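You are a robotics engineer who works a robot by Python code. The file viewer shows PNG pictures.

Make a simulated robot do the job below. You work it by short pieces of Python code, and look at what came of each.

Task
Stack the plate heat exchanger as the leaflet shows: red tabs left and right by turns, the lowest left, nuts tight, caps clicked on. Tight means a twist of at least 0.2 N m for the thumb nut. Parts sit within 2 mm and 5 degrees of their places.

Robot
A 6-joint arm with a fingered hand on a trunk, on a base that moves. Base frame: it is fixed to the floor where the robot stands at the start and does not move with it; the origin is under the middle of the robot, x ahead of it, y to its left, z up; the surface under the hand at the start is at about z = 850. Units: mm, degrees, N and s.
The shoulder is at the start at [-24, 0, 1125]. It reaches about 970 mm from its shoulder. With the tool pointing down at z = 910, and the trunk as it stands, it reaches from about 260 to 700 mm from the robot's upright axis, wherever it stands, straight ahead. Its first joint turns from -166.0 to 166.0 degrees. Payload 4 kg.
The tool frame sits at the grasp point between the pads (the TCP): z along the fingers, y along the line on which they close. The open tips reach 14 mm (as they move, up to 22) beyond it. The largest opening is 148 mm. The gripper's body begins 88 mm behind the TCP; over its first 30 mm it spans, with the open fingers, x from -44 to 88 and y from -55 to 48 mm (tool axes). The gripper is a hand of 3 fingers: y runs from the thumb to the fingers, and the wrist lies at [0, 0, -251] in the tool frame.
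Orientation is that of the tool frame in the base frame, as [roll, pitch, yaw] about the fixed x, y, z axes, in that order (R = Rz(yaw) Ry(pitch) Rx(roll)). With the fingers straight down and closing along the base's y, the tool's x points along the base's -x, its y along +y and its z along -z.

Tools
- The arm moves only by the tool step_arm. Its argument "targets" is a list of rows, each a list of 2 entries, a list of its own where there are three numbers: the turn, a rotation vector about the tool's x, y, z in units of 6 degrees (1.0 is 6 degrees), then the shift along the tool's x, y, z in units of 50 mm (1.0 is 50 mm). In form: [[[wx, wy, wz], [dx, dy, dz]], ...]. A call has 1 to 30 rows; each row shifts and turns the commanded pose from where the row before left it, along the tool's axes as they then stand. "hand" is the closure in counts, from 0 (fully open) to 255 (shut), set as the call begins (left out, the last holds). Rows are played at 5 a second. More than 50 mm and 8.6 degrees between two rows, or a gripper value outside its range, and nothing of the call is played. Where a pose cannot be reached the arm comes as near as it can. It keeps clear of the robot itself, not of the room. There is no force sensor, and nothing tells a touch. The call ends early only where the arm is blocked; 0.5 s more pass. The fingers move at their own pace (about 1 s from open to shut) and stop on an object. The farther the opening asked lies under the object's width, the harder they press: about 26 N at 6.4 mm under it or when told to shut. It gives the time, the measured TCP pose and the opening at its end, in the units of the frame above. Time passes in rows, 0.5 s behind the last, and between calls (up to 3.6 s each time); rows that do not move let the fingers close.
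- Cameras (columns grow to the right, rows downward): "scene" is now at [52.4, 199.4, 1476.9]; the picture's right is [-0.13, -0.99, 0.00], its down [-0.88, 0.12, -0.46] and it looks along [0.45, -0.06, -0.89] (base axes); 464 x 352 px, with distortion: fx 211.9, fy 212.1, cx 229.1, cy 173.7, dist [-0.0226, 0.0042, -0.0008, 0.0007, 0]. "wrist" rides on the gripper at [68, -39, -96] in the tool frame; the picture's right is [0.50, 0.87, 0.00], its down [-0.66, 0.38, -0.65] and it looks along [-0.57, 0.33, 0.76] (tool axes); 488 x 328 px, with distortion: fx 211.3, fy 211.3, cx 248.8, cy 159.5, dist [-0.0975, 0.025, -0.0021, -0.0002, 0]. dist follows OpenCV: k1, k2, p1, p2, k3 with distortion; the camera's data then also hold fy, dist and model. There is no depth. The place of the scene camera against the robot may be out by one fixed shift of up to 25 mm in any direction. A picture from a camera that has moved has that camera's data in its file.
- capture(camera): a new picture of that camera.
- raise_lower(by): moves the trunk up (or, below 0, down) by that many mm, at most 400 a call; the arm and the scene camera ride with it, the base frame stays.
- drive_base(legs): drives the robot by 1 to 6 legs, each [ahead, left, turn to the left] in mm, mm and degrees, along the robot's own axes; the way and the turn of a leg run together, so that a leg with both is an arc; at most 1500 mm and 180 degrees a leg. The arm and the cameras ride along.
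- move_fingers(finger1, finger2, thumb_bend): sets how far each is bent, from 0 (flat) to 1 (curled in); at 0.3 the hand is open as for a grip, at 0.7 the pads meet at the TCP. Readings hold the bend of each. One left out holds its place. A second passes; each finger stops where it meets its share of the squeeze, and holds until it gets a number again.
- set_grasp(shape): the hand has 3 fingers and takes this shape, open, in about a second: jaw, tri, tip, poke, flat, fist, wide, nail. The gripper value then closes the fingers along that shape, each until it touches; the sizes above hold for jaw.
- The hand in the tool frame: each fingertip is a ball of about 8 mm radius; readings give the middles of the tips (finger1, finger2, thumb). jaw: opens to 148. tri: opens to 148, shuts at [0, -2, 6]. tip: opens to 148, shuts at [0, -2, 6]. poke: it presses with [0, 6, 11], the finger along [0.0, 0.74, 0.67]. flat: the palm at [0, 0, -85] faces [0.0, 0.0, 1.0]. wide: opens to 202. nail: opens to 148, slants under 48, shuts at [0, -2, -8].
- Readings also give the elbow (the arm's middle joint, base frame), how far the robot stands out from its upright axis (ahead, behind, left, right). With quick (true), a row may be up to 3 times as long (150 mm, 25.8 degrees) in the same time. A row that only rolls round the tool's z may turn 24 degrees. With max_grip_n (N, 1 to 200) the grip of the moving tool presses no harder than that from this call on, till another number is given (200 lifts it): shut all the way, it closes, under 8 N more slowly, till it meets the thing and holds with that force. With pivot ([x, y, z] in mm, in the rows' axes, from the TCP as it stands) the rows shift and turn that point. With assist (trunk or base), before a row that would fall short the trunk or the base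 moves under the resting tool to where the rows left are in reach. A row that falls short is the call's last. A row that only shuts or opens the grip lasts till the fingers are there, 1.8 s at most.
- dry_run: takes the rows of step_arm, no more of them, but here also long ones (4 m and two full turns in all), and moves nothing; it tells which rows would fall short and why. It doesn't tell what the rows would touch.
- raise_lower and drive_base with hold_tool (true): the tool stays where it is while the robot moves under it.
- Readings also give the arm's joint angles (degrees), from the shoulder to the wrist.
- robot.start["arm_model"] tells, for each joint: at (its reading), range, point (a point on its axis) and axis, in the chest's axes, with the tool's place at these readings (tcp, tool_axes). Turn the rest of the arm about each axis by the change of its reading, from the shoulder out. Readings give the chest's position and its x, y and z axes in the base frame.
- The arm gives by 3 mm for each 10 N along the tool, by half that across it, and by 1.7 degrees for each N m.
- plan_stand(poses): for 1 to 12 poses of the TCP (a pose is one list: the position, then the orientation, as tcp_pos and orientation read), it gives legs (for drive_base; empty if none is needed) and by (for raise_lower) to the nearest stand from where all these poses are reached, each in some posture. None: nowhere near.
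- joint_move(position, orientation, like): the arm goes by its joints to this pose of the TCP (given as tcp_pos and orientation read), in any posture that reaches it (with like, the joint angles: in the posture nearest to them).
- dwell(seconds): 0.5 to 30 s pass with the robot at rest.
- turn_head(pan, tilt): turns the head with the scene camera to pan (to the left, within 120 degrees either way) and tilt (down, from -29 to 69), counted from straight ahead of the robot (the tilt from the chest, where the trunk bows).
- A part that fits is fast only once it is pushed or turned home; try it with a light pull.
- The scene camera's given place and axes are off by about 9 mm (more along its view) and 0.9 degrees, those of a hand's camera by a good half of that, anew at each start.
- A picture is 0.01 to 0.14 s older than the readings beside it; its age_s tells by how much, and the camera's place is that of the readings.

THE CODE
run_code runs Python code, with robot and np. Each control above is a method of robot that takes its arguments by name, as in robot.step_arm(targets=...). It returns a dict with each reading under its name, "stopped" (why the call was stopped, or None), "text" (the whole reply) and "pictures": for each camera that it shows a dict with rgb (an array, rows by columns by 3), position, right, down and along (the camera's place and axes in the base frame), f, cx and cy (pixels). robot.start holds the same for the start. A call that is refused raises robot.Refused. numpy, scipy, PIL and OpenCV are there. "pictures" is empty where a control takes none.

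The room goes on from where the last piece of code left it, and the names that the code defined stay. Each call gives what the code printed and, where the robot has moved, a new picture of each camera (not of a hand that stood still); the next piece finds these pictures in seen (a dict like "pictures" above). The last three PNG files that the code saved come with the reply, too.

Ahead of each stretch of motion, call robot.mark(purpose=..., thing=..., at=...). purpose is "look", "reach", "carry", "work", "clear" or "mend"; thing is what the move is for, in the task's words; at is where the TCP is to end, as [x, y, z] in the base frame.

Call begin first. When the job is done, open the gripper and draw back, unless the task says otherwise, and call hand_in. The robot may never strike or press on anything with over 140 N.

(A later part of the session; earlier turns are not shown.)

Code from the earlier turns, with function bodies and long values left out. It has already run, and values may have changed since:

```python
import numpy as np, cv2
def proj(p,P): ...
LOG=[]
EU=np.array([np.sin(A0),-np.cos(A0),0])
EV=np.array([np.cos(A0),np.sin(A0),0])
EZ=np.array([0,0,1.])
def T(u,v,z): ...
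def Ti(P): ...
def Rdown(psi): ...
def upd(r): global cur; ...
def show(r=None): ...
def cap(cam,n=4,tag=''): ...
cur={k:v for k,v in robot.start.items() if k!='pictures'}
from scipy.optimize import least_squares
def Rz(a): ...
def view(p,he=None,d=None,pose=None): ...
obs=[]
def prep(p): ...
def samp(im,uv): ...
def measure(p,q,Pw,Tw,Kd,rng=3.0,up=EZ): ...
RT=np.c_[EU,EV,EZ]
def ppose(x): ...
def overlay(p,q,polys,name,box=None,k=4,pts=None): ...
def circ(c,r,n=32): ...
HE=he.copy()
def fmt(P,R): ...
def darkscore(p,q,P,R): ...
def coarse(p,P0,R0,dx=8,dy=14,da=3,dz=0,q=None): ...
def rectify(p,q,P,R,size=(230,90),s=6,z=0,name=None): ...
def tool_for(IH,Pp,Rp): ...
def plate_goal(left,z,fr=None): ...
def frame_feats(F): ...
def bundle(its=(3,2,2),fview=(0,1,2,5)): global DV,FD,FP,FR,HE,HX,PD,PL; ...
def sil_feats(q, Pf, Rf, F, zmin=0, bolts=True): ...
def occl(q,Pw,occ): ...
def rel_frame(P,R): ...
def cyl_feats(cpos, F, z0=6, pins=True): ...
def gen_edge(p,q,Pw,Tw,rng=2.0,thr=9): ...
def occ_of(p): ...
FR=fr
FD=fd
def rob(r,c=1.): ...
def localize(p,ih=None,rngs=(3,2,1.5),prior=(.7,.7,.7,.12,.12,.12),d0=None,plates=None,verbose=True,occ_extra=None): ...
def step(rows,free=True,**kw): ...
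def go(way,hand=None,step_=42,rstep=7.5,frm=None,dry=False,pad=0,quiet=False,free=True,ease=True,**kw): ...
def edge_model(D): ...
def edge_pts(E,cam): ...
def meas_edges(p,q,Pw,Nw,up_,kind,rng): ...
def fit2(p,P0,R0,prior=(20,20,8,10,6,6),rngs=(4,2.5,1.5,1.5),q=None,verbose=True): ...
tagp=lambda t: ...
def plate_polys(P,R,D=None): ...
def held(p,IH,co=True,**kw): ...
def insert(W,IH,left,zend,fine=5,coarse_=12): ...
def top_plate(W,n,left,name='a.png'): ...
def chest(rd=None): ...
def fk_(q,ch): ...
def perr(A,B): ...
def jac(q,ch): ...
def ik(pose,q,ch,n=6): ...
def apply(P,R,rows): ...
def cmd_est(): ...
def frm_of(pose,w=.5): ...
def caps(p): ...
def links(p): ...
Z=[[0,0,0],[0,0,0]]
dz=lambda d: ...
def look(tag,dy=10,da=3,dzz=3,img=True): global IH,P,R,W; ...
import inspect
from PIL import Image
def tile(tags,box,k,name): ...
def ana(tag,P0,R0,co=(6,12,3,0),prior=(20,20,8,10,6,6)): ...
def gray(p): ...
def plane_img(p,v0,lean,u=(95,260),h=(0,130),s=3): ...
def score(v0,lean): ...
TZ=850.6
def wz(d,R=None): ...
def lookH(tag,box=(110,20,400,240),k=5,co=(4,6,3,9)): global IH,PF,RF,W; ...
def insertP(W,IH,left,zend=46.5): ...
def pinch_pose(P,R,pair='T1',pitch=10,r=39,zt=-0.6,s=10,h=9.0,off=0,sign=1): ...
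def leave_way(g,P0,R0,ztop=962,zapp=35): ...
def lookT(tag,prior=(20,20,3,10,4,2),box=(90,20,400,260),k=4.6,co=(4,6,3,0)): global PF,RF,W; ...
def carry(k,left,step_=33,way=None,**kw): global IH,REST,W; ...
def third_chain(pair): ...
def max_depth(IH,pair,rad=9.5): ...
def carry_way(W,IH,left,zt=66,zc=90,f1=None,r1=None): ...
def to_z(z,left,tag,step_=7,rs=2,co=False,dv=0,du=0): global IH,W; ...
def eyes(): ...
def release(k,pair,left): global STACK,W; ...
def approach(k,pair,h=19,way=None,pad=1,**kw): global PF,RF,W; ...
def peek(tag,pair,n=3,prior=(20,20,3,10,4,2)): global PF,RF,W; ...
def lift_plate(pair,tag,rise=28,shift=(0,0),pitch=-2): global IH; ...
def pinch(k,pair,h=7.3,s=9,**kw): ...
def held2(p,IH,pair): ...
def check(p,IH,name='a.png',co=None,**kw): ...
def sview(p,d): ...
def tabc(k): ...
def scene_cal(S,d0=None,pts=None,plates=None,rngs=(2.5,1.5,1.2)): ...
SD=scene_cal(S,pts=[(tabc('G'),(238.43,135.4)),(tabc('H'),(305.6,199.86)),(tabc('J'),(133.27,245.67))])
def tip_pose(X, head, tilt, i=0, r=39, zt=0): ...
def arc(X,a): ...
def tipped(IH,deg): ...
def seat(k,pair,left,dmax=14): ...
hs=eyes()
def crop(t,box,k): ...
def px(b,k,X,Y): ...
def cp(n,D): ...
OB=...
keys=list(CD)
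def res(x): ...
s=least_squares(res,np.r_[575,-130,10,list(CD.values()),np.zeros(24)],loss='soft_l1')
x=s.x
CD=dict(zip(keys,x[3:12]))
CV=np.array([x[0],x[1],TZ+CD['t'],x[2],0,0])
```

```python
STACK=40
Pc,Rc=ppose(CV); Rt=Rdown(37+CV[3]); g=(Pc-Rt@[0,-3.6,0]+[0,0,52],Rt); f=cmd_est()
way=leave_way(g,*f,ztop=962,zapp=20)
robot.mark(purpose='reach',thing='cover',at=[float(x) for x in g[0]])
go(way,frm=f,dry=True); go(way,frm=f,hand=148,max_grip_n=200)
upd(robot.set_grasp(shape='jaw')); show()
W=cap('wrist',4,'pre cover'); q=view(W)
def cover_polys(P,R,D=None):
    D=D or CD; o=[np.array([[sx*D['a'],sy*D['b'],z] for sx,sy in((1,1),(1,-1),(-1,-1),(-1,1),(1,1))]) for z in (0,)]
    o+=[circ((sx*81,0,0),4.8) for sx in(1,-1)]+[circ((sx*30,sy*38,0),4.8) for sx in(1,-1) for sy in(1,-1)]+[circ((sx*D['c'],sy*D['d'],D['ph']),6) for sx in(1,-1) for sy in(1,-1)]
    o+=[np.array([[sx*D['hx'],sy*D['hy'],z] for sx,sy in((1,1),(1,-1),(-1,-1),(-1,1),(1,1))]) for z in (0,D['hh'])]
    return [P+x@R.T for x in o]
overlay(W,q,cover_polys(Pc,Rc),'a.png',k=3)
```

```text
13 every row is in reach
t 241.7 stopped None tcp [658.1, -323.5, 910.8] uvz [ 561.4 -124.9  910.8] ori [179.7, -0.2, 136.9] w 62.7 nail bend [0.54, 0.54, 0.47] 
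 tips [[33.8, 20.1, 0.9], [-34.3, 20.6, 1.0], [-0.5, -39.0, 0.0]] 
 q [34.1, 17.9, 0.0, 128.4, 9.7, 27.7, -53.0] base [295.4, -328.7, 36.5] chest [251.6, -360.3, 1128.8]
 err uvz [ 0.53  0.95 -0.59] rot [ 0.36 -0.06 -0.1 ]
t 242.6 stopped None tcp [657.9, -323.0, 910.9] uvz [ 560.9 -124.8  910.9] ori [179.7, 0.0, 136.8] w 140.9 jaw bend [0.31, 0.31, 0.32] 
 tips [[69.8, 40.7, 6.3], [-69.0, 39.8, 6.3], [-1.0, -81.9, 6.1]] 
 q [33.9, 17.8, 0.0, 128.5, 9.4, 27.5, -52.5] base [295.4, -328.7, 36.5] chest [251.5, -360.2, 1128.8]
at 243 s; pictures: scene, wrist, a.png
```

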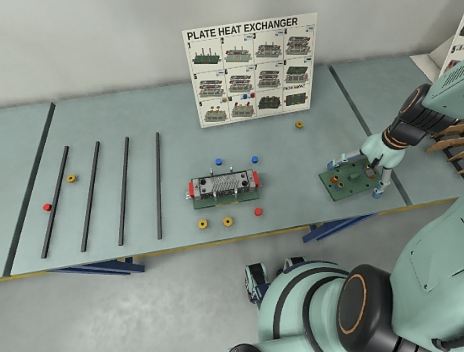

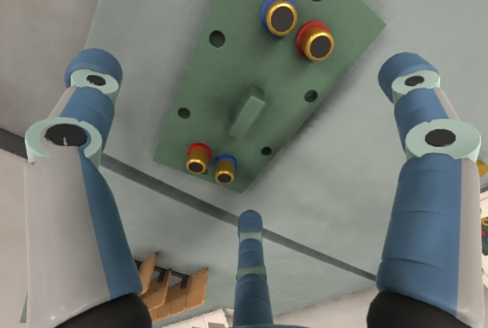

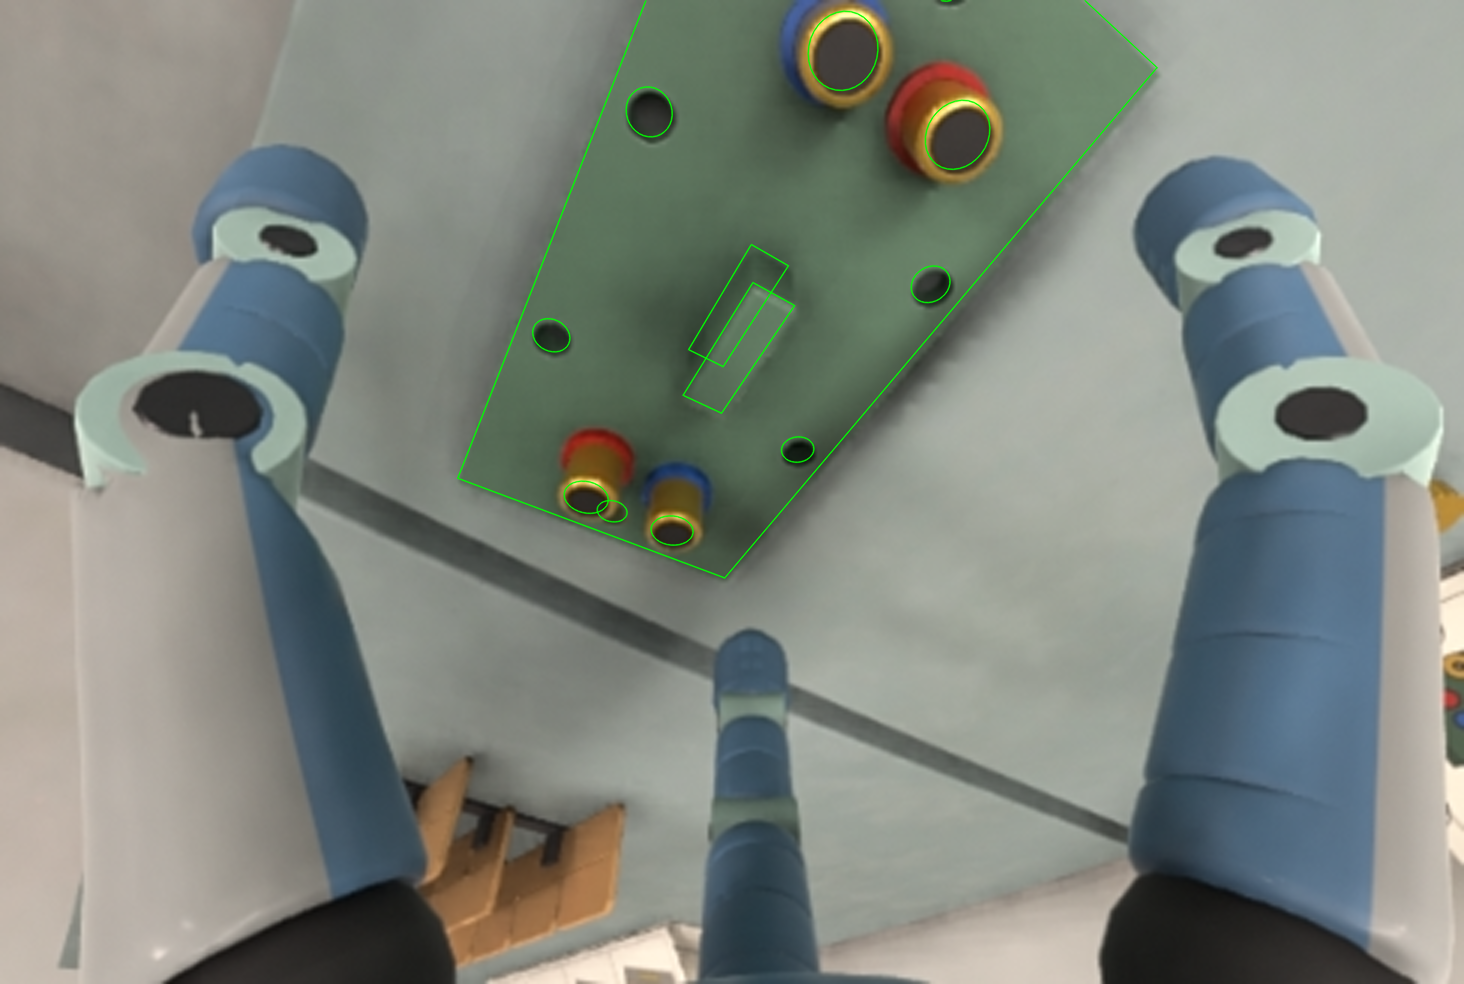

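```python
print(FD,CD,CV,FR)
print(cur.keys())
print(seen.keys())
W=cap('wrist',1,'pre cover b')
S=cap('scene',1,'scene cover')
print(W.keys())
```

```text
{'L': np.float64(99.51420545025218), 'W': np.float64(49.47943916968924), 'hx': 81.0, 'hp': np.float64(54.37980835568357), 'bx': np.float64(30.014799157831376), 'by': np.float64(37.98591059759978), 'hb': np.float64(65.46467281511785), 'rp': np.float64(3.9737019314927333), 'rb': np.float64(3.7529596305354382), 'rt': np.float64(3.8469222445240336)} {'a': np.float64(91.9299735582636), 'b': np.float64(47.56482020724859), 't': np.float64(8.785743434673769), 'c': np.float64(59.91218043399414), 'd': np.float64(13.023420644534616), 'ph': np.float64(20.175636240497994), 'hx': np.float64(16.156615889498788), 'hy': np.float64(5.16641299796637), 'hh': np.float64(21.434383895949306)} [ 561.47669068 -129.39139421  859.38574343    9.99577278    0.            0.        ] [154.58472109 -96.47348911 864.18470029   0.47482448   0.           0.        ]
dict_keys(['stopped', 'text', 'time_s', 'tcp_pos', 'orientation', 'gripper_width', 'shape', 'bend', 'fingertips', 'joint angles', 'elbow', 'trunk travel left (down, up)', 'robot x, y, heading', 'stands out', 'chest position', 'chest axes', 'head pan, tilt'])
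dict_keys(['scene', 'wrist'])
dict_keys(['position', 'right', 'down', 'along', 'f', 'cx', 'cy', 'fy', 'dist', 'model', 'age_s', 'rgb', 'rgbf', 'rd', 'cam', 'tag', 'i'])
at 243 s; pictures: none, as the robot has not moved
```

```python
from PIL import Image
Image.fromarray(W['rgb']).resize((976*1,656*1),Image.LANCZOS).save('w.png')
Image.fromarray(S['rgb']).resize((928,704),Image.LANCZOS).save('s.png')
```

```text
at 243 s; pictures: w.png, s.png
```

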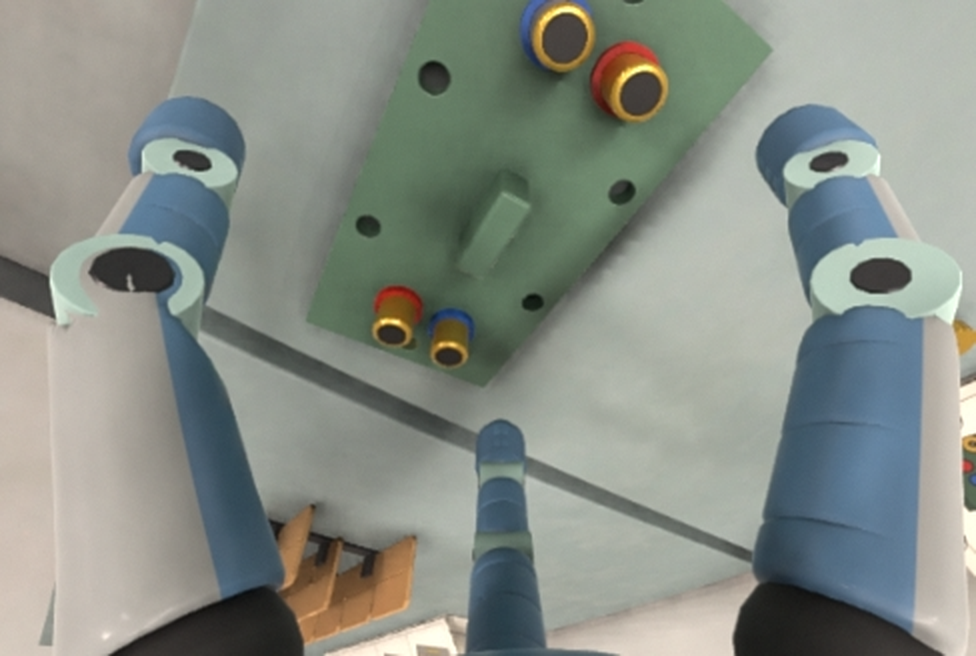

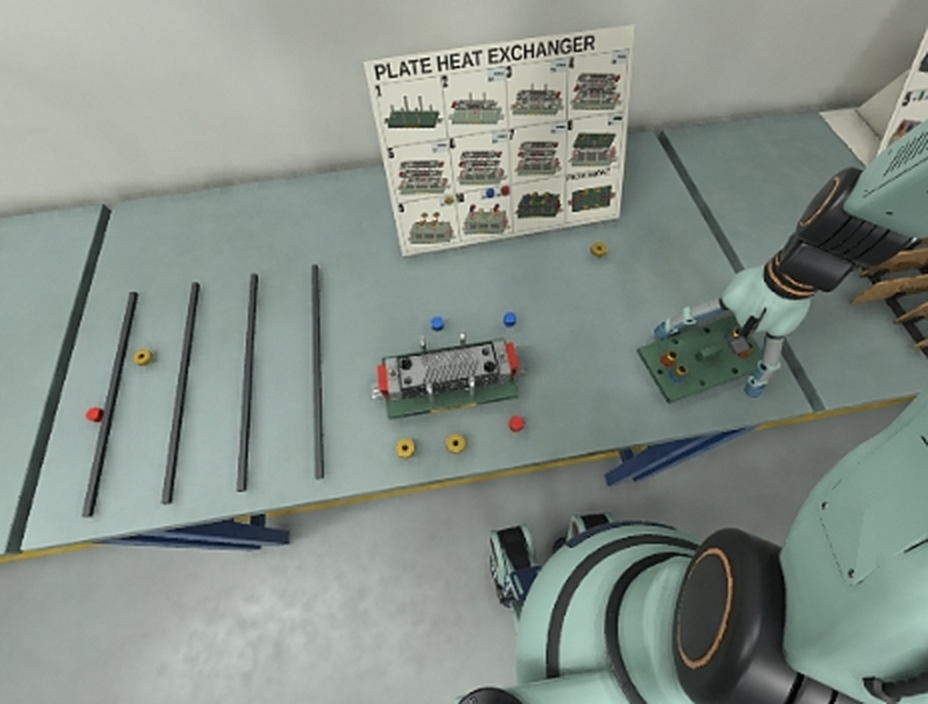

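```python
tile(['J at 59','G released','H at 59','I released'],(0,0,488,328),1.6,'t1.png')
tile(['stand2','pre I','pre I2','lift I'],(0,0,488,328),1.6,'t2.png')
print([(p['tag']) for p in LOG if 'd' in p])
```

```text
['pass frame', 'A over frame', 'A at tips', 'A on pins', 'A down', 'A released', 'after A', 'B at tips', 'B down', 'after B', 'F at tips', 'F on pins', 'F released', 'C at tips', 'C at tips', 'C on pins', 'C on pins2', 'C on pins3', 'C released', 'E at tips', 'E at 59', 'E on pins', 'E released', 'D at tips', 'D at 59', 'D at 59b', 'D on pins', 'D released', 'stand2', 'J at tips', 'J at 59', 'J on pins', 'J released', 'H at tips', 'H at 59', 'H on pins', 'H released', 'G at tips', 'G at 59', 'G on pins', 'G released', 'I at tips', 'I at 59', 'I on pins', 'I released']
at 243 s; pictures: t1.png, t2.png
```

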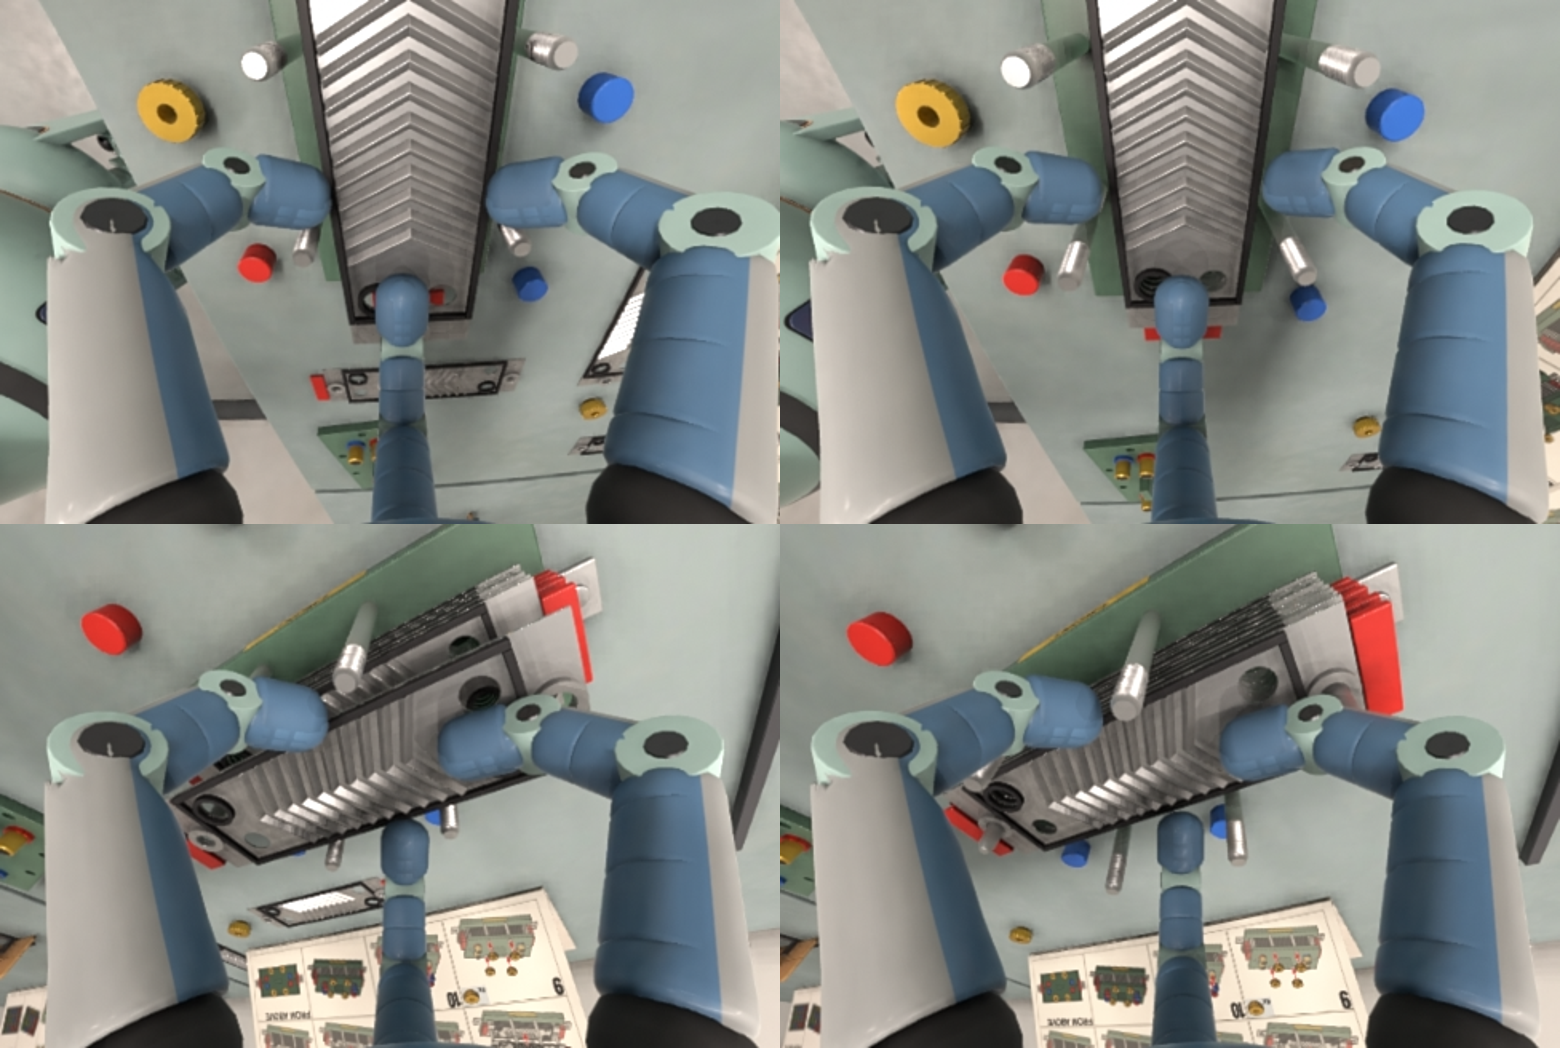

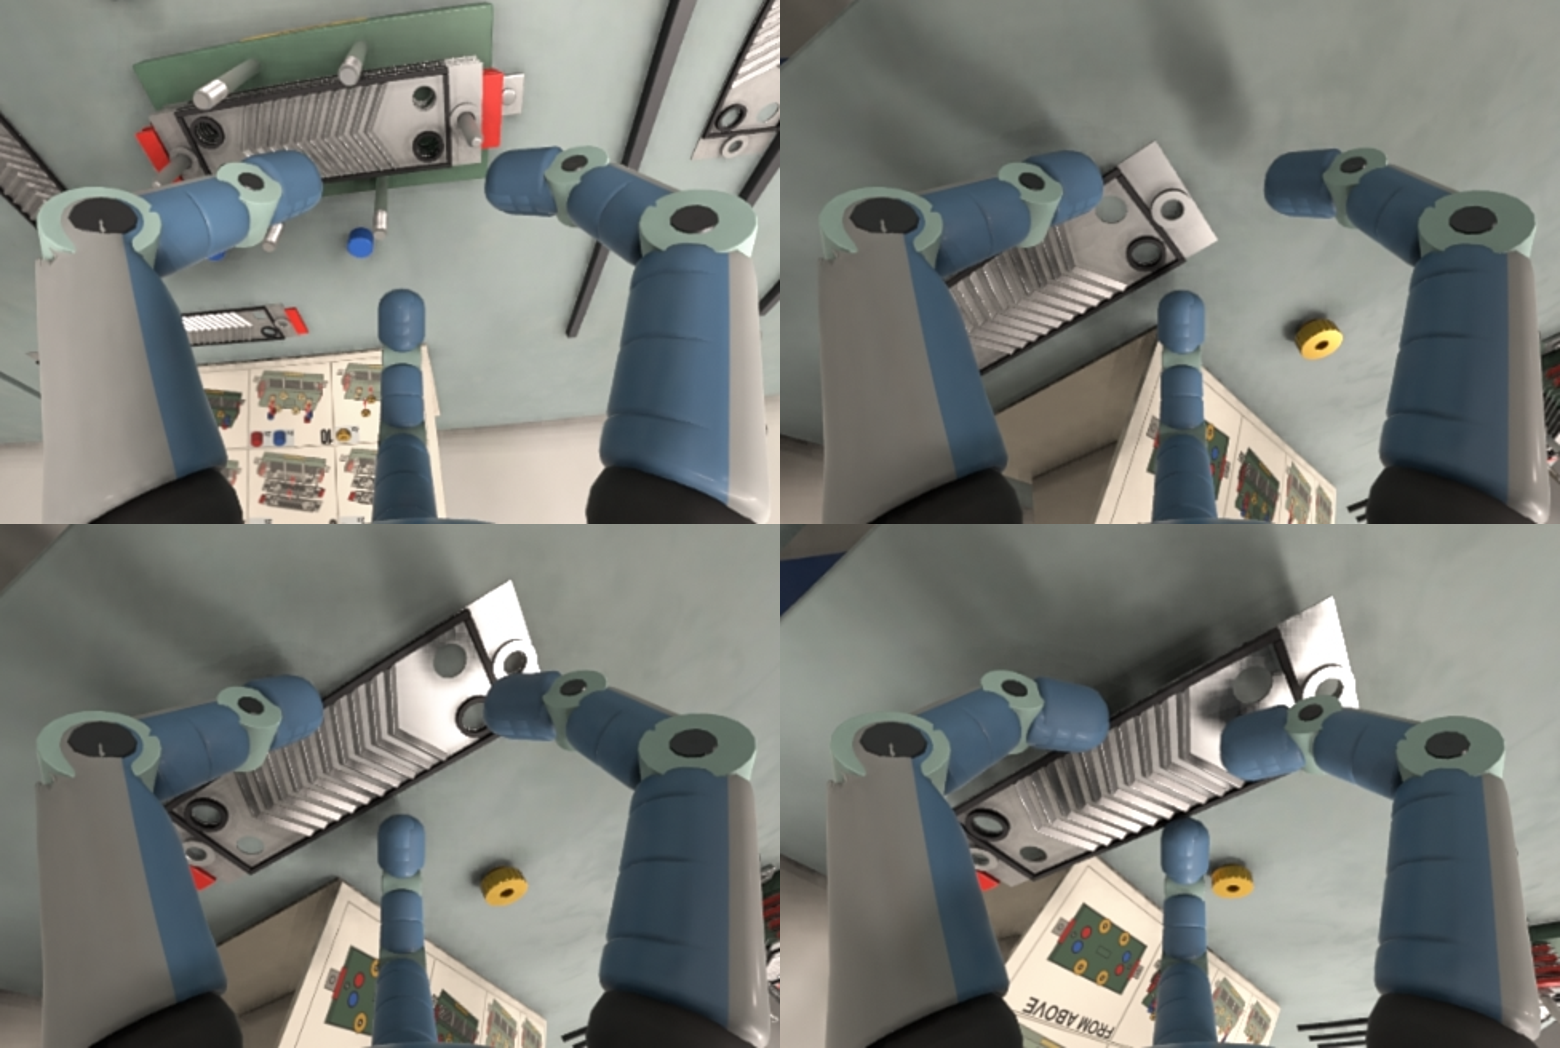

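```python
from scipy.spatial import ConvexHull
OB={'n1':[75,-197.5],'n2':[147,-195],'n3':[463,106],'n4':[-341,23],'r1':[241,-187],'r2':[-395,-67],'b1':[150,2],'b2':[270,-10]}
OD={'rc':10.,'hc':15.,'rn':14.,'h1':5.,'h2':14.,'rb':7.}
def obj_pts(k,D=None,n=48):
    D=D or OD; a=np.arange(n)*2*np.pi/n; c=np.c_[np.cos(a),np.sin(a),0*a]
    if k[0]=='n': return np.r_[c*D['rn']+[0,0,D['h1']],c*D['rn']+[0,0,D['h2']]]
    return np.r_[c*D['rc'],c*D['rc']+[0,0,D['hc']]]
def chroma(f,k):
    s=f.sum(-1)+30
    if k=='n': return (np.minimum(f[...,0],f[...,1]*1.3)-f[...,2])/s*3
    if k=='r': return (f[...,0]-np.maximum(f[...,1],f[...,2]))/s*3*.5
    return (f[...,2]-f[...,0])/s*3*.8
def sil_meas(p,q,k,Pw,rng=3.,nd=36):
    # returns normals, support values of the measured silhouette
    prep(p); uv=proj(q,Pw); H,Wd=p['g'].shape
    if uv.min()<-5000: return np.zeros((0,2)),np.zeros(0),np.zeros((0,2))
    a=np.arange(nd)*2*np.pi/nd; N=np.c_[np.cos(a),np.sin(a)]; s=np.arange(-rng-2.5,rng+2.51,.25); out=[]
    for n in N:
        h=uv@n; w=np.exp((h-h.max())/.05); x=(uv*w[:,None]).sum(0)/w.sum(); x=x+n*(h.max()-x@n)
        pts=x+s[:,None]*n
        if pts.min()<1 or pts[:,0].max()>Wd-2 or pts[:,1].max()>H-2: continue
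        pf=np.stack([samp(p['rgbf'][...,c],pts) for c in range(3)],1); ch=chroma(pf,k[0])
        ins=np.nonzero(ch>.3)[0]
        if len(ins)<4: continue
        j=ins[np.argmin(np.abs(s[ins]+1))]
        while j+1<len(s) and ch[j+1]>.3: j+=1
        if j<6 or j>len(s)-9: continue
        A=pf[j-6]; B=pf[j+8]
        if ch[j-6]<.4 or np.ptp(B)/(B.mean()+10)>.25 or B.mean()<45: continue
        # alpha from the unnormalised chroma
        u=ch*(pf.sum(1)+30); hi=u[j-6]; lo=u[j+8]; y=(u[j-6:j+9]-lo)/(hi-lo); c=np.nonzero((y[:-1]>=.5)&(y[1:]<.5))[0]
        if not len(c): continue
        c=c[-1]; b=s[j-6+c]+.25*(y[c]-.5)/(y[c]-y[c+1])
        out.append((n,x@n+b,x+n*b))
    if not out: return np.zeros((0,2)),np.zeros(0),np.zeros((0,2))
    return tuple(np.array(x) for x in zip(*out))
def obj_w(k,x=None,D=None):
    x=OB[k] if x is None else x
    return T(x[0],x[1],TZ)+obj_pts(k,D)@RT.T
def supp(q,Pw,N): return (proj(q,Pw)@N.T).max(0)
locp=[p for p in LOG if 'd' in p]
keys=list(OB); dk=['rc','hc','rn','h1','h2']
i0=tagp('stand2')['i']
for rng in (5,3,2):
    obs=[]
    for p in locp:
        q=view(p,HE,p['d'])
        for k in keys:
            if k=='n2' and p['i']<tagp('E at tips')['i']: continue
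            N,h,X=sil_meas(p,q,k,obj_w(k),rng)
            if len(N)>=14: obs.append((p,q,k,N,h,X))
    ks=sorted(set(o[2] for o in obs))
    def un(x):
        D=dict(OD); D.update(zip(dk,x[:5])); return D,{k:x[5+2*i:7+2*i] for i,k in enumerate(ks)}
    def f(x):
        D,O=un(x); return np.concatenate([rob((supp(q,obj_w(k,O[k],D),N)-h)/.5) for p,q,k,N,h,X in obs])
    s=least_squares(f,np.r_[[OD[k] for k in dk],np.concatenate([OB[k] for k in ks])]); D,O=un(s.x); OD.update(D); OB.update({k:list(v) for k,v in O.items()})
    print(rng,{k:round(v,2) for k,v in OD.items()},{k:np.round(v,1).tolist() for k,v in O.items()})
for p,q,k,N,h,X in obs:
    r=supp(q,obj_w(k),N)-h; c=np.linalg.lstsq(np.c_[N,np.ones(len(N))],r,rcond=None)[0]
    print(p['tag'],k,len(N),c.round(2),end=' | ')
```

```text
5 {'rc': np.float64(9.67), 'hc': np.float64(14.24), 'rn': np.float64(12.28), 'h1': np.float64(4.25), 'h2': np.float64(13.62), 'rb': 7.0} {'b1': [150.4, 2.0], 'b2': [271.2, -10.0], 'n1': [77.7, -197.5], 'n2': [149.3, -202.0], 'n3': [463.2, 107.0], 'r1': [242.9, -186.9]}
Traceback (most recent call last):
  File "code150", line 51, in <module>
    N,h,X=sil_meas(p,q,k,obj_w(k),rng)
                         ~~~~~^^^
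  File "code150", line 40, in obj_w
    return T(x[0],x[1],TZ)+obj_pts(k,D)@RT.T
           ~^^^^^^^^^^^^^^
  File "code5", line 3, in T
    def T(u,v,z): return O+u*EU+v*EV+z*EZ
                         ~^~~~~
TypeError: unsupported operand type(s) for +: 'dict' and 'float'
at 243 s; pictures: none, as the robot has not moved
```

```python
O=Pc-(CV[0]*EU+CV[1]*EV+CV[2]*EZ); print(O, Ti(cur['tcp_pos']))
def fit_objs(pics,keys,rngs=(3,2),dk=('rc','hc','rn','h1','h2'),verbose=True):
    nD=len(dk)
    for rng in rngs:
        obs=[]
        for p in pics:
            q=view(p,HE,p.get('d',np.zeros(6)))
            for k in keys:
                if k=='n2' and p['i']<tagp('E at tips')['i']: continue
                N,h,X=sil_meas(p,q,k,obj_w(k),rng)
                if len(N)>=14: obs.append((p,q,k,N,h,X))
        ks=sorted(set(o[2] for o in obs))
        def un(x):
            D=dict(OD); D.update(zip(dk,x[:nD])); return D,{k:x[nD+2*i:nD+2+2*i] for i,k in enumerate(ks)}
        def f(x):
            D,Oo=un(x); return np.concatenate([rob((supp(q,obj_w(k,Oo[k],D),N)-h)/.5) for p,q,k,N,h,X in obs])
        s=least_squares(f,np.r_[[OD[k] for k in dk],np.concatenate([OB[k] for k in ks])]); D,Oo=un(s.x); OD.update(D); OB.update({k:list(v) for k,v in Oo.items()})
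        print(rng,{k:round(float(v),2) for k,v in OD.items()},{k:np.round(v,1).tolist() for k,v in Oo.items()})
    if verbose:
      for p,q,k,N,h,X in obs:
        r=supp(q,obj_w(k),N)-h; c=np.linalg.lstsq(np.c_[N,np.ones(len(N))],r,rcond=None)[0]
        print(p['tag'],k,len(N),c.round(2),end=' | ')
    return obs
OD['rn']=14
obs=fit_objs(locp,list(OB),(5,3,2))
```

```text
[420. 200.   0.] [ 560.85816576 -124.75386927  910.9       ]
5 {'rc': 9.68, 'hc': 14.27, 'rn': 13.04, 'h1': 5.06, 'h2': 13.72, 'rb': 7.0} {'b1': [150.4, 2.0], 'b2': [271.2, -10.0], 'n1': [77.7, -197.2], 'n2': [149.7, -202.6], 'n3': [462.0, 106.2], 'r1': [242.9, -186.9]}
3 {'rc': 9.69, 'hc': 14.27, 'rn': 13.04, 'h1': 4.98, 'h2': 13.75, 'rb': 7.0} {'b1': [150.4, 2.0], 'b2': [271.1, -10.0], 'n1': [77.6, -197.2], 'n2': [149.7, -202.7], 'n3': [462.0, 106.2], 'r1': [242.9, -186.9]}
2 {'rc': 9.69, 'hc': 14.27, 'rn': 13.04, 'h1': 4.98, 'h2': 13.77, 'rb': 7.0} {'b1': [150.4, 2.0], 'b2': [271.1, -10.0], 'n1': [77.6, -197.2], 'n2': [149.7, -202.7], 'n3': [462.0, 106.2], 'r1': [242.9, -186.9]}
pass frame n1 36 [-0.   -0.01 -0.01] | pass frame r1 36 [ 0.53 -0.33  0.35] | pass frame b1 36 [ 0.23 -0.35  0.17] | pass frame b2 15 [ 0.21 -0.2   0.11] | A down b1 17 [-0.02 -0.59  0.06] | A released r1 24 [ 0.14 -0.46  0.08] | A released b1 17 [-0.07 -0.48  0.11] | A released b2 18 [ 0.02 -0.27  0.04] | after A r1 19 [ 0.21 -0.17  0.11] | after A b1 36 [-0.16 -0.28  0.16] | after A b2 25 [ 0.07 -0.14  0.07] | B at tips r1 14 [ 0.45 -0.06  0.33] | B at tips b1 23 [ 0.22 -0.22 -0.16] | B at tips b2 20 [-0.43 -0.09  0.43] | B down b2 17 [ 0.16 -0.19  0.12] | after B b1 36 [ 0.08 -0.64  0.11] | after B b2 32 [ 0.19 -0.17  0.12] | F at tips n3 36 [0.05 0.16 0.06] | F at tips r1 18 [ 0.17  0.34 -0.29] | F at tips b1 36 [-0.1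  -0.13 -0.24] | F at tips b2 36 [-0.   -0.02 -0.03] | F on pins n3 36 [0.   0.14 0.14] | F on pins r1 36 [ 0.53 -0.02  0.19] | F on pins b1 36 [ 0.09 -0.14 -0.17] | F on pins b2 32 [ 0.04 -0.29  0.18] | F released n3 36 [-0.04  0.11  0.11] | F released r1 36 [ 0.44 -0.05  0.15] | F released b1 36 [ 0.23 -0.21 -0.26] | F released b2 31 [ 0.01 -0.23  0.08] | C at tips n3 36 [ 0.22 -0.02  0.21] | C at tips r1 36 [-0.17 -0.31  0.05] | C at tips b1 14 [ 0.56 -0.15  0.29] | C at tips b2 36 [ 0.23 -0.19  0.17] | C at tips n3 36 [ 0.34 -0.37  0.18] | C at tips r1 36 [ 0.76 -0.67  0.07] | C on pins n3 36 [0.28 0.12 0.14] | C on pins r1 36 [-0.19  0.16  0.14] | C on pins2 n3 36 [0.16 0.16 0.19] | C on pins2 r1 36 [-0.08  0.17  0.05] | C on pins3 n3 36 [0.28 0.03 0.23] | C on pins3 r1 36 [-0.08  0.11  0.09] | C on pins3 b2 18 [ 0.18 -0.32  0.37] | C released n3 36 [0.2  0.14 0.2 ] | C released r1 36 [ 0.05 -0.2   0.05] | C released b1 14 [ 0.4  -0.32 -0.08] | C released b2 36 [ 0.29 -0.18  0.16] | E at tips n2 33 [-0.69  0.62 -0.18] | E at tips n3 36 [-0.11  0.25  0.1 ] | E at tips r1 18 [-0.13  0.74 -0.15] | E at tips b1 36 [-0.35  0.41 -0.16] | E at tips b2 36 [-0.23  0.34 -0.01] | E at 59 n2 33 [-0.16  0.09 -0.19] | E at 59 n3 36 [-0.19  0.23  0.01] | E at 59 r1 31 [0.3  0.14 0.1 ] | E at 59 b1 36 [-0.09  0.23 -0.17] | E at 59 b2 36 [-0.08  0.19  0.03] | E on pins n2 32 [-0.51  0.18 -0.21] | E on pins n3 33 [0.96 0.48 0.55] | E on pins r1 31 [0.3  0.27 0.13] | E on pins b1 36 [-0.19 -0.18 -0.17] | E on pins b2 36 [ 0.   -0.07 -0.02] | E released n2 32 [ 0.01 -0.26 -0.24] | E released n3 28 [0.51 0.41 0.38] | E released r1 35 [ 0.63 -0.11  0.12] | E released b1 36 [ 0.17 -0.1  -0.21] | E released b2 36 [ 0.08  0.07 -0.03] | D at tips n3 36 [0.39 0.01 0.18] | D at tips r1 36 [0.23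 0.26 0.06] | D at 59 n3 36 [ 0.18 -0.17  0.26] | D at 59 r1 36 [-0.21 -0.39  0.03] | D at 59b n3 36 [0.33 0.03 0.23] | D at 59b r1 36 [-0.04  0.    0.07] | D on pins n3 36 [0.25 0.   0.24] | D on pins r1 36 [-0.36 -0.01  0.09] | D released n3 36 [0.16 0.02 0.24] | D released r1 36 [-0.41  0.08  0.09] | D released b1 18 [ 0.38 -0.28  0.11] | D released b2 36 [ 0.21 -0.11  0.15] | stand2 b1 36 [ 0.28 -0.14  0.01] | J at tips n2 33 [-0.01 -0.27 -0.26] | J at tips n3 36 [-0.02  0.26  0.11] | J at tips r1 18 [ 0.08  0.53 -0.47] | J at tips b1 36 [-0.18  0.03 -0.2 ] | J at tips b2 36 [-0.    0.05  0.03] | J at 59 n2 32 [-0.3   0.21 -0.21] | J at 59 n3 36 [0.06 0.14 0.  ] | J at 59 r1 35 [0.5  0.26 0.13] | J at 59 b1 36 [-0.33 -0.04 -0.15] | J at 59 b2 36 [-0.09  0.06  0.05] | J on pins n2 32 [-0.03 -0.28 -0.27] | J on pins n3 36 [-0.01  0.32  0.06] | J on pins r1 31 [ 0.4  -0.12  0.07] | J on pins b1 36 [ 0.02 -0.02 -0.2 ] | J on pins b2 36 [-0.15 -0.11  0.14] | J released n2 32 [-0.11 -0.23 -0.29] | J released n3 28 [0.28 0.54 0.22] | J released r1 31 [ 0.44 -0.08  0.09] | J released b1 36 [ 0.18 -0.12 -0.23] | J released b2 36 [-0.13 -0.03  0.1 ] | H at tips n3 36 [ 0.25 -0.09  0.17] | H at tips r1 36 [ 0.01 -0.56  0.06] | H at 59 n3 36 [ 0.12 -0.17  0.19] | H at 59 r1 36 [ 0.04 -0.45  0.03] | H on pins n3 36 [ 0.11 -0.11  0.18] | H on pins r1 36 [-0.13 -0.56  0.07] | H on pins b2 23 [ 0.13 -0.3   0.16] | H released n3 36 [ 0.3  -0.12  0.14] | H released r1 36 [ 0.33 -0.34 -0.03] | H released b1 18 [ 0.58 -0.34  0.24] | H released b2 36 [ 0.36 -0.27  0.14] | G at tips n2 33 [ 0.22 -0.13 -0.25] | G at tips n3 36 [0.2  0.7  0.14] | G at tips r1 31 [ 0.44 -0.02  0.  ] | G at tips b1 36 [ 0.25  0.13 -0.13] | G at tips b2 36 [0.07 0.39 0.08] | G at 59 n2 33 [-0.41 -0.08 -0.12] |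 G at 59 n3 36 [0.17 0.6  0.07] | G at 59 r1 35 [0.41 0.22 0.16] | G at 59 b1 36 [ 0.8   0.15 -0.04] | G at 59 b2 36 [0.24 0.44 0.09] | G on pins n2 32 [ 0.03  0.24 -0.33] | G on pins n3 36 [-0.29  0.75  0.08] | G on pins r1 34 [0.53 0.1  0.1 ] | G on pins b1 36 [-0.02  0.81 -0.14] | G on pins b2 36 [-0.28  0.61  0.12] | G released n2 32 [ 0.18 -0.04 -0.3 ] | G released n3 36 [-0.36  0.51  0.02] | G released r1 35 [ 0.65 -0.13  0.12] | G released b1 36 [ 0.07  0.48 -0.17] | G released b2 36 [-0.24  0.33  0.05] | I at tips n3 36 [ 0.06 -0.11  0.2 ] | I at tips r1 36 [ 0.01 -0.69  0.08] | I at 59 n3 36 [-0.24 -0.23  0.22] | I at 59 r1 36 [-0.61  0.22 -0.01] | I on pins n3 36 [ 0.11 -0.1   0.17] | I on pins r1 36 [-0.07 -0.5   0.07] | I on pins b2 18 [ 0.28 -0.33  0.28] | I released n3 36 [ 0.26 -0.12  0.2 ] | I released r1 36 [ 0.5  -0.66 -0.03] | I released b1 18 [ 0.6  -0.46  0.19] | I released b2 26 [ 0.36 -0.43  0.21] |
at 243 s; pictures: none, as the robot has not moved
```

```python
Pc,Rc=ppose(CV); Rg=Rdown(47); Pg=Pc+Rc@[0,4.2,0]; Pg[2]=876.9
print(Ti(Pg),Ti(cmd_est()[0]))
robot.mark(purpose='reach',thing='cover',at=Pg.tolist())
go([(Pg,Rg)],hand=185,frm=cmd_est(),step=20,pad=1)
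W=cap('wrist',3,'touch cover'); q=view(W)
overlay(W,q,cover_polys(Pc,Rc),'o.png',k=3)
```

```text
[ 560.7476735  -125.25514785  876.9       ] [ 560.8841139  -125.76394948  911.26858675]
t 244.0 stopped None tcp [658.3, -323.3, 876.3] uvz [ 561.3 -124.6  876.3] ori [179.8, 0.0, 136.8] w 77.8 jaw bend [0.51, 0.52, 0.46] 
 tips [[36.9, 21.4, 6.2], [-36.2, 20.4, 6.4], [-0.3, -50.8, 6.5]] 
 q [33.6, 23.0, 0.0, 128.7, 11.5, 22.1, -54.5] base [295.4, -328.7, 36.5] chest [251.5, -360.2, 1128.8]
 err uvz [ 0.59  0.64 -0.6 ] rot [ 0.15 -0.14 -0.2 ]
at 245 s; pictures: scene, wrist, o.png
```

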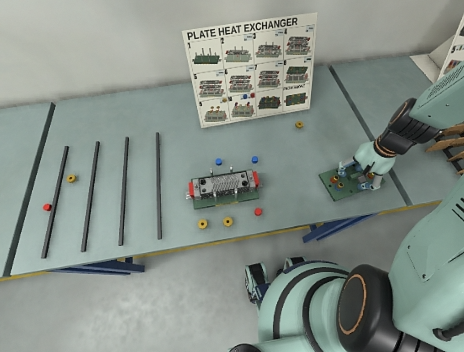

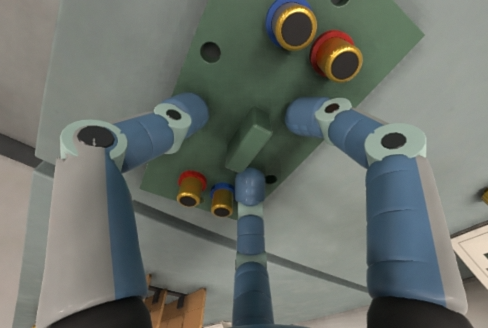

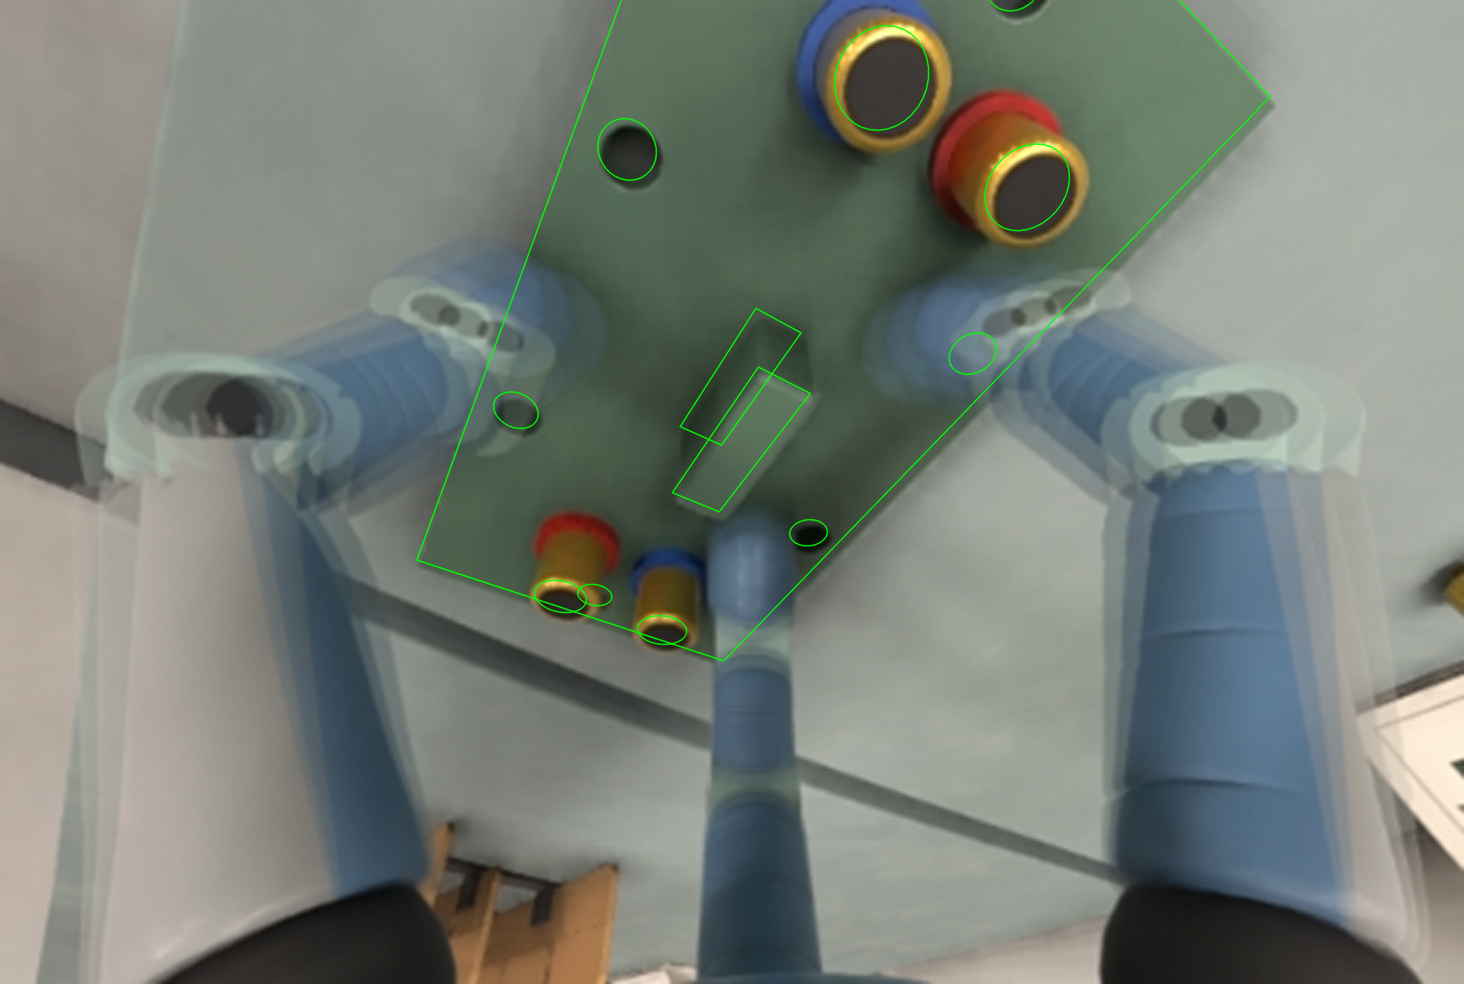

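```python
robot.mark(purpose='reach',thing='cover',at=Pg.tolist())
step([Z],hand=255); show()
W=cap('wrist',1,'grip cover0'); W=cap('wrist',3,'grip cover'); q=view(W)
overlay(W,q,cover_polys(Pc,Rc),'o.png',k=3); print(W['rd'] if 'rd' in W else '')
```

```text
t 246.6 stopped None tcp [658.4, -323.3, 876.0] uvz [ 561.4 -124.5  876. ] ori [179.8, 0.2, 136.8] w 20.6 jaw bend [0.71, 0.71, 0.66] 
 tips [[6.3, 8.8, 0.2], [-5.5, 8.8, 0.2], [0.0, -12.8, 4.6]] 
 q [33.6, 23.0, 0.0, 128.7, 11.3, 22.2, -54.3] base [295.5, -328.7, 36.5] chest [251.5, -360.2, 1128.8]
{'stopped': None, 'text': "time_s: 246.6\ntcp_pos: [658.4, -323.3, 876.0]\norientation: [179.8, 0.2, 136.8]\ngripper_width: 20.6\nshape: jaw\nbend: [0.71, 0.71, 0.66]\nfingertips: [[6.3, 8.8, 0.2], [-5.5, 8.8, 0.2], [0.0, -12.8, 4.6]]\njoint angles: [33.6, 23.0, 0.0, 128.7, 11.3, 22.2, -54.3]\nelbow: [490.4, -308.8, 1433.6]\njoints allow a turn about the tool's z of: [220.0, -120.0]\ntrunk travel left (down, up): [-275.0, 42.0]\nrobot x, y, heading: [295.5, -328.7, 36.5]\nstands out: [354.0, 278.0, 342.0, 269.0]\nchest position: [251.5, -360.2, 1128.8]\nchest axes: [[0.7989, 0.5867, -0.1322], [-0.5919, 0.806, 0.0], [0.1066, 0.0783, 0.9912]]\nhead pan, tilt: [-7.6, 62.7]", 'time_s': 246.6, 'tcp_pos': [658.4, -323.3, 876.0], 'orientation': [179.8, 0.2, 136.8], 'gripper_width': 20.6, 'shape': 'jaw', 'bend': [0.71, 0.71, 0.66], 'fingertips': [[6.3, 8.8, 0.2], [-5.5, 8.8, 0.2], [0.0, -12.8, 4.6]], 'joint angles': [33.6, 23.0, 0.0, 128.7, 11.3, 22.2, -54.3], 'elbow': [490.4, -308.8, 1433.6], "joints allow a turn about the tool's z of": [220.0, -120.0], 'trunk travel left (down, up)': [-275.0, 42.0], 'robot x, y, heading': [295.5, -328.7, 36.5], 'stands out': [354.0, 278.0, 342.0, 269.0], 'chest position': [251.5, -360.2, 1128.8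], 'chest axes': [[0.7989, 0.5867, -0.1322], [-0.5919, 0.806, 0.0], [0.1066, 0.0783, 0.9912]], 'head pan, tilt': [-7.6, 62.7]}
at 247 s; pictures: scene, wrist, o.png
```

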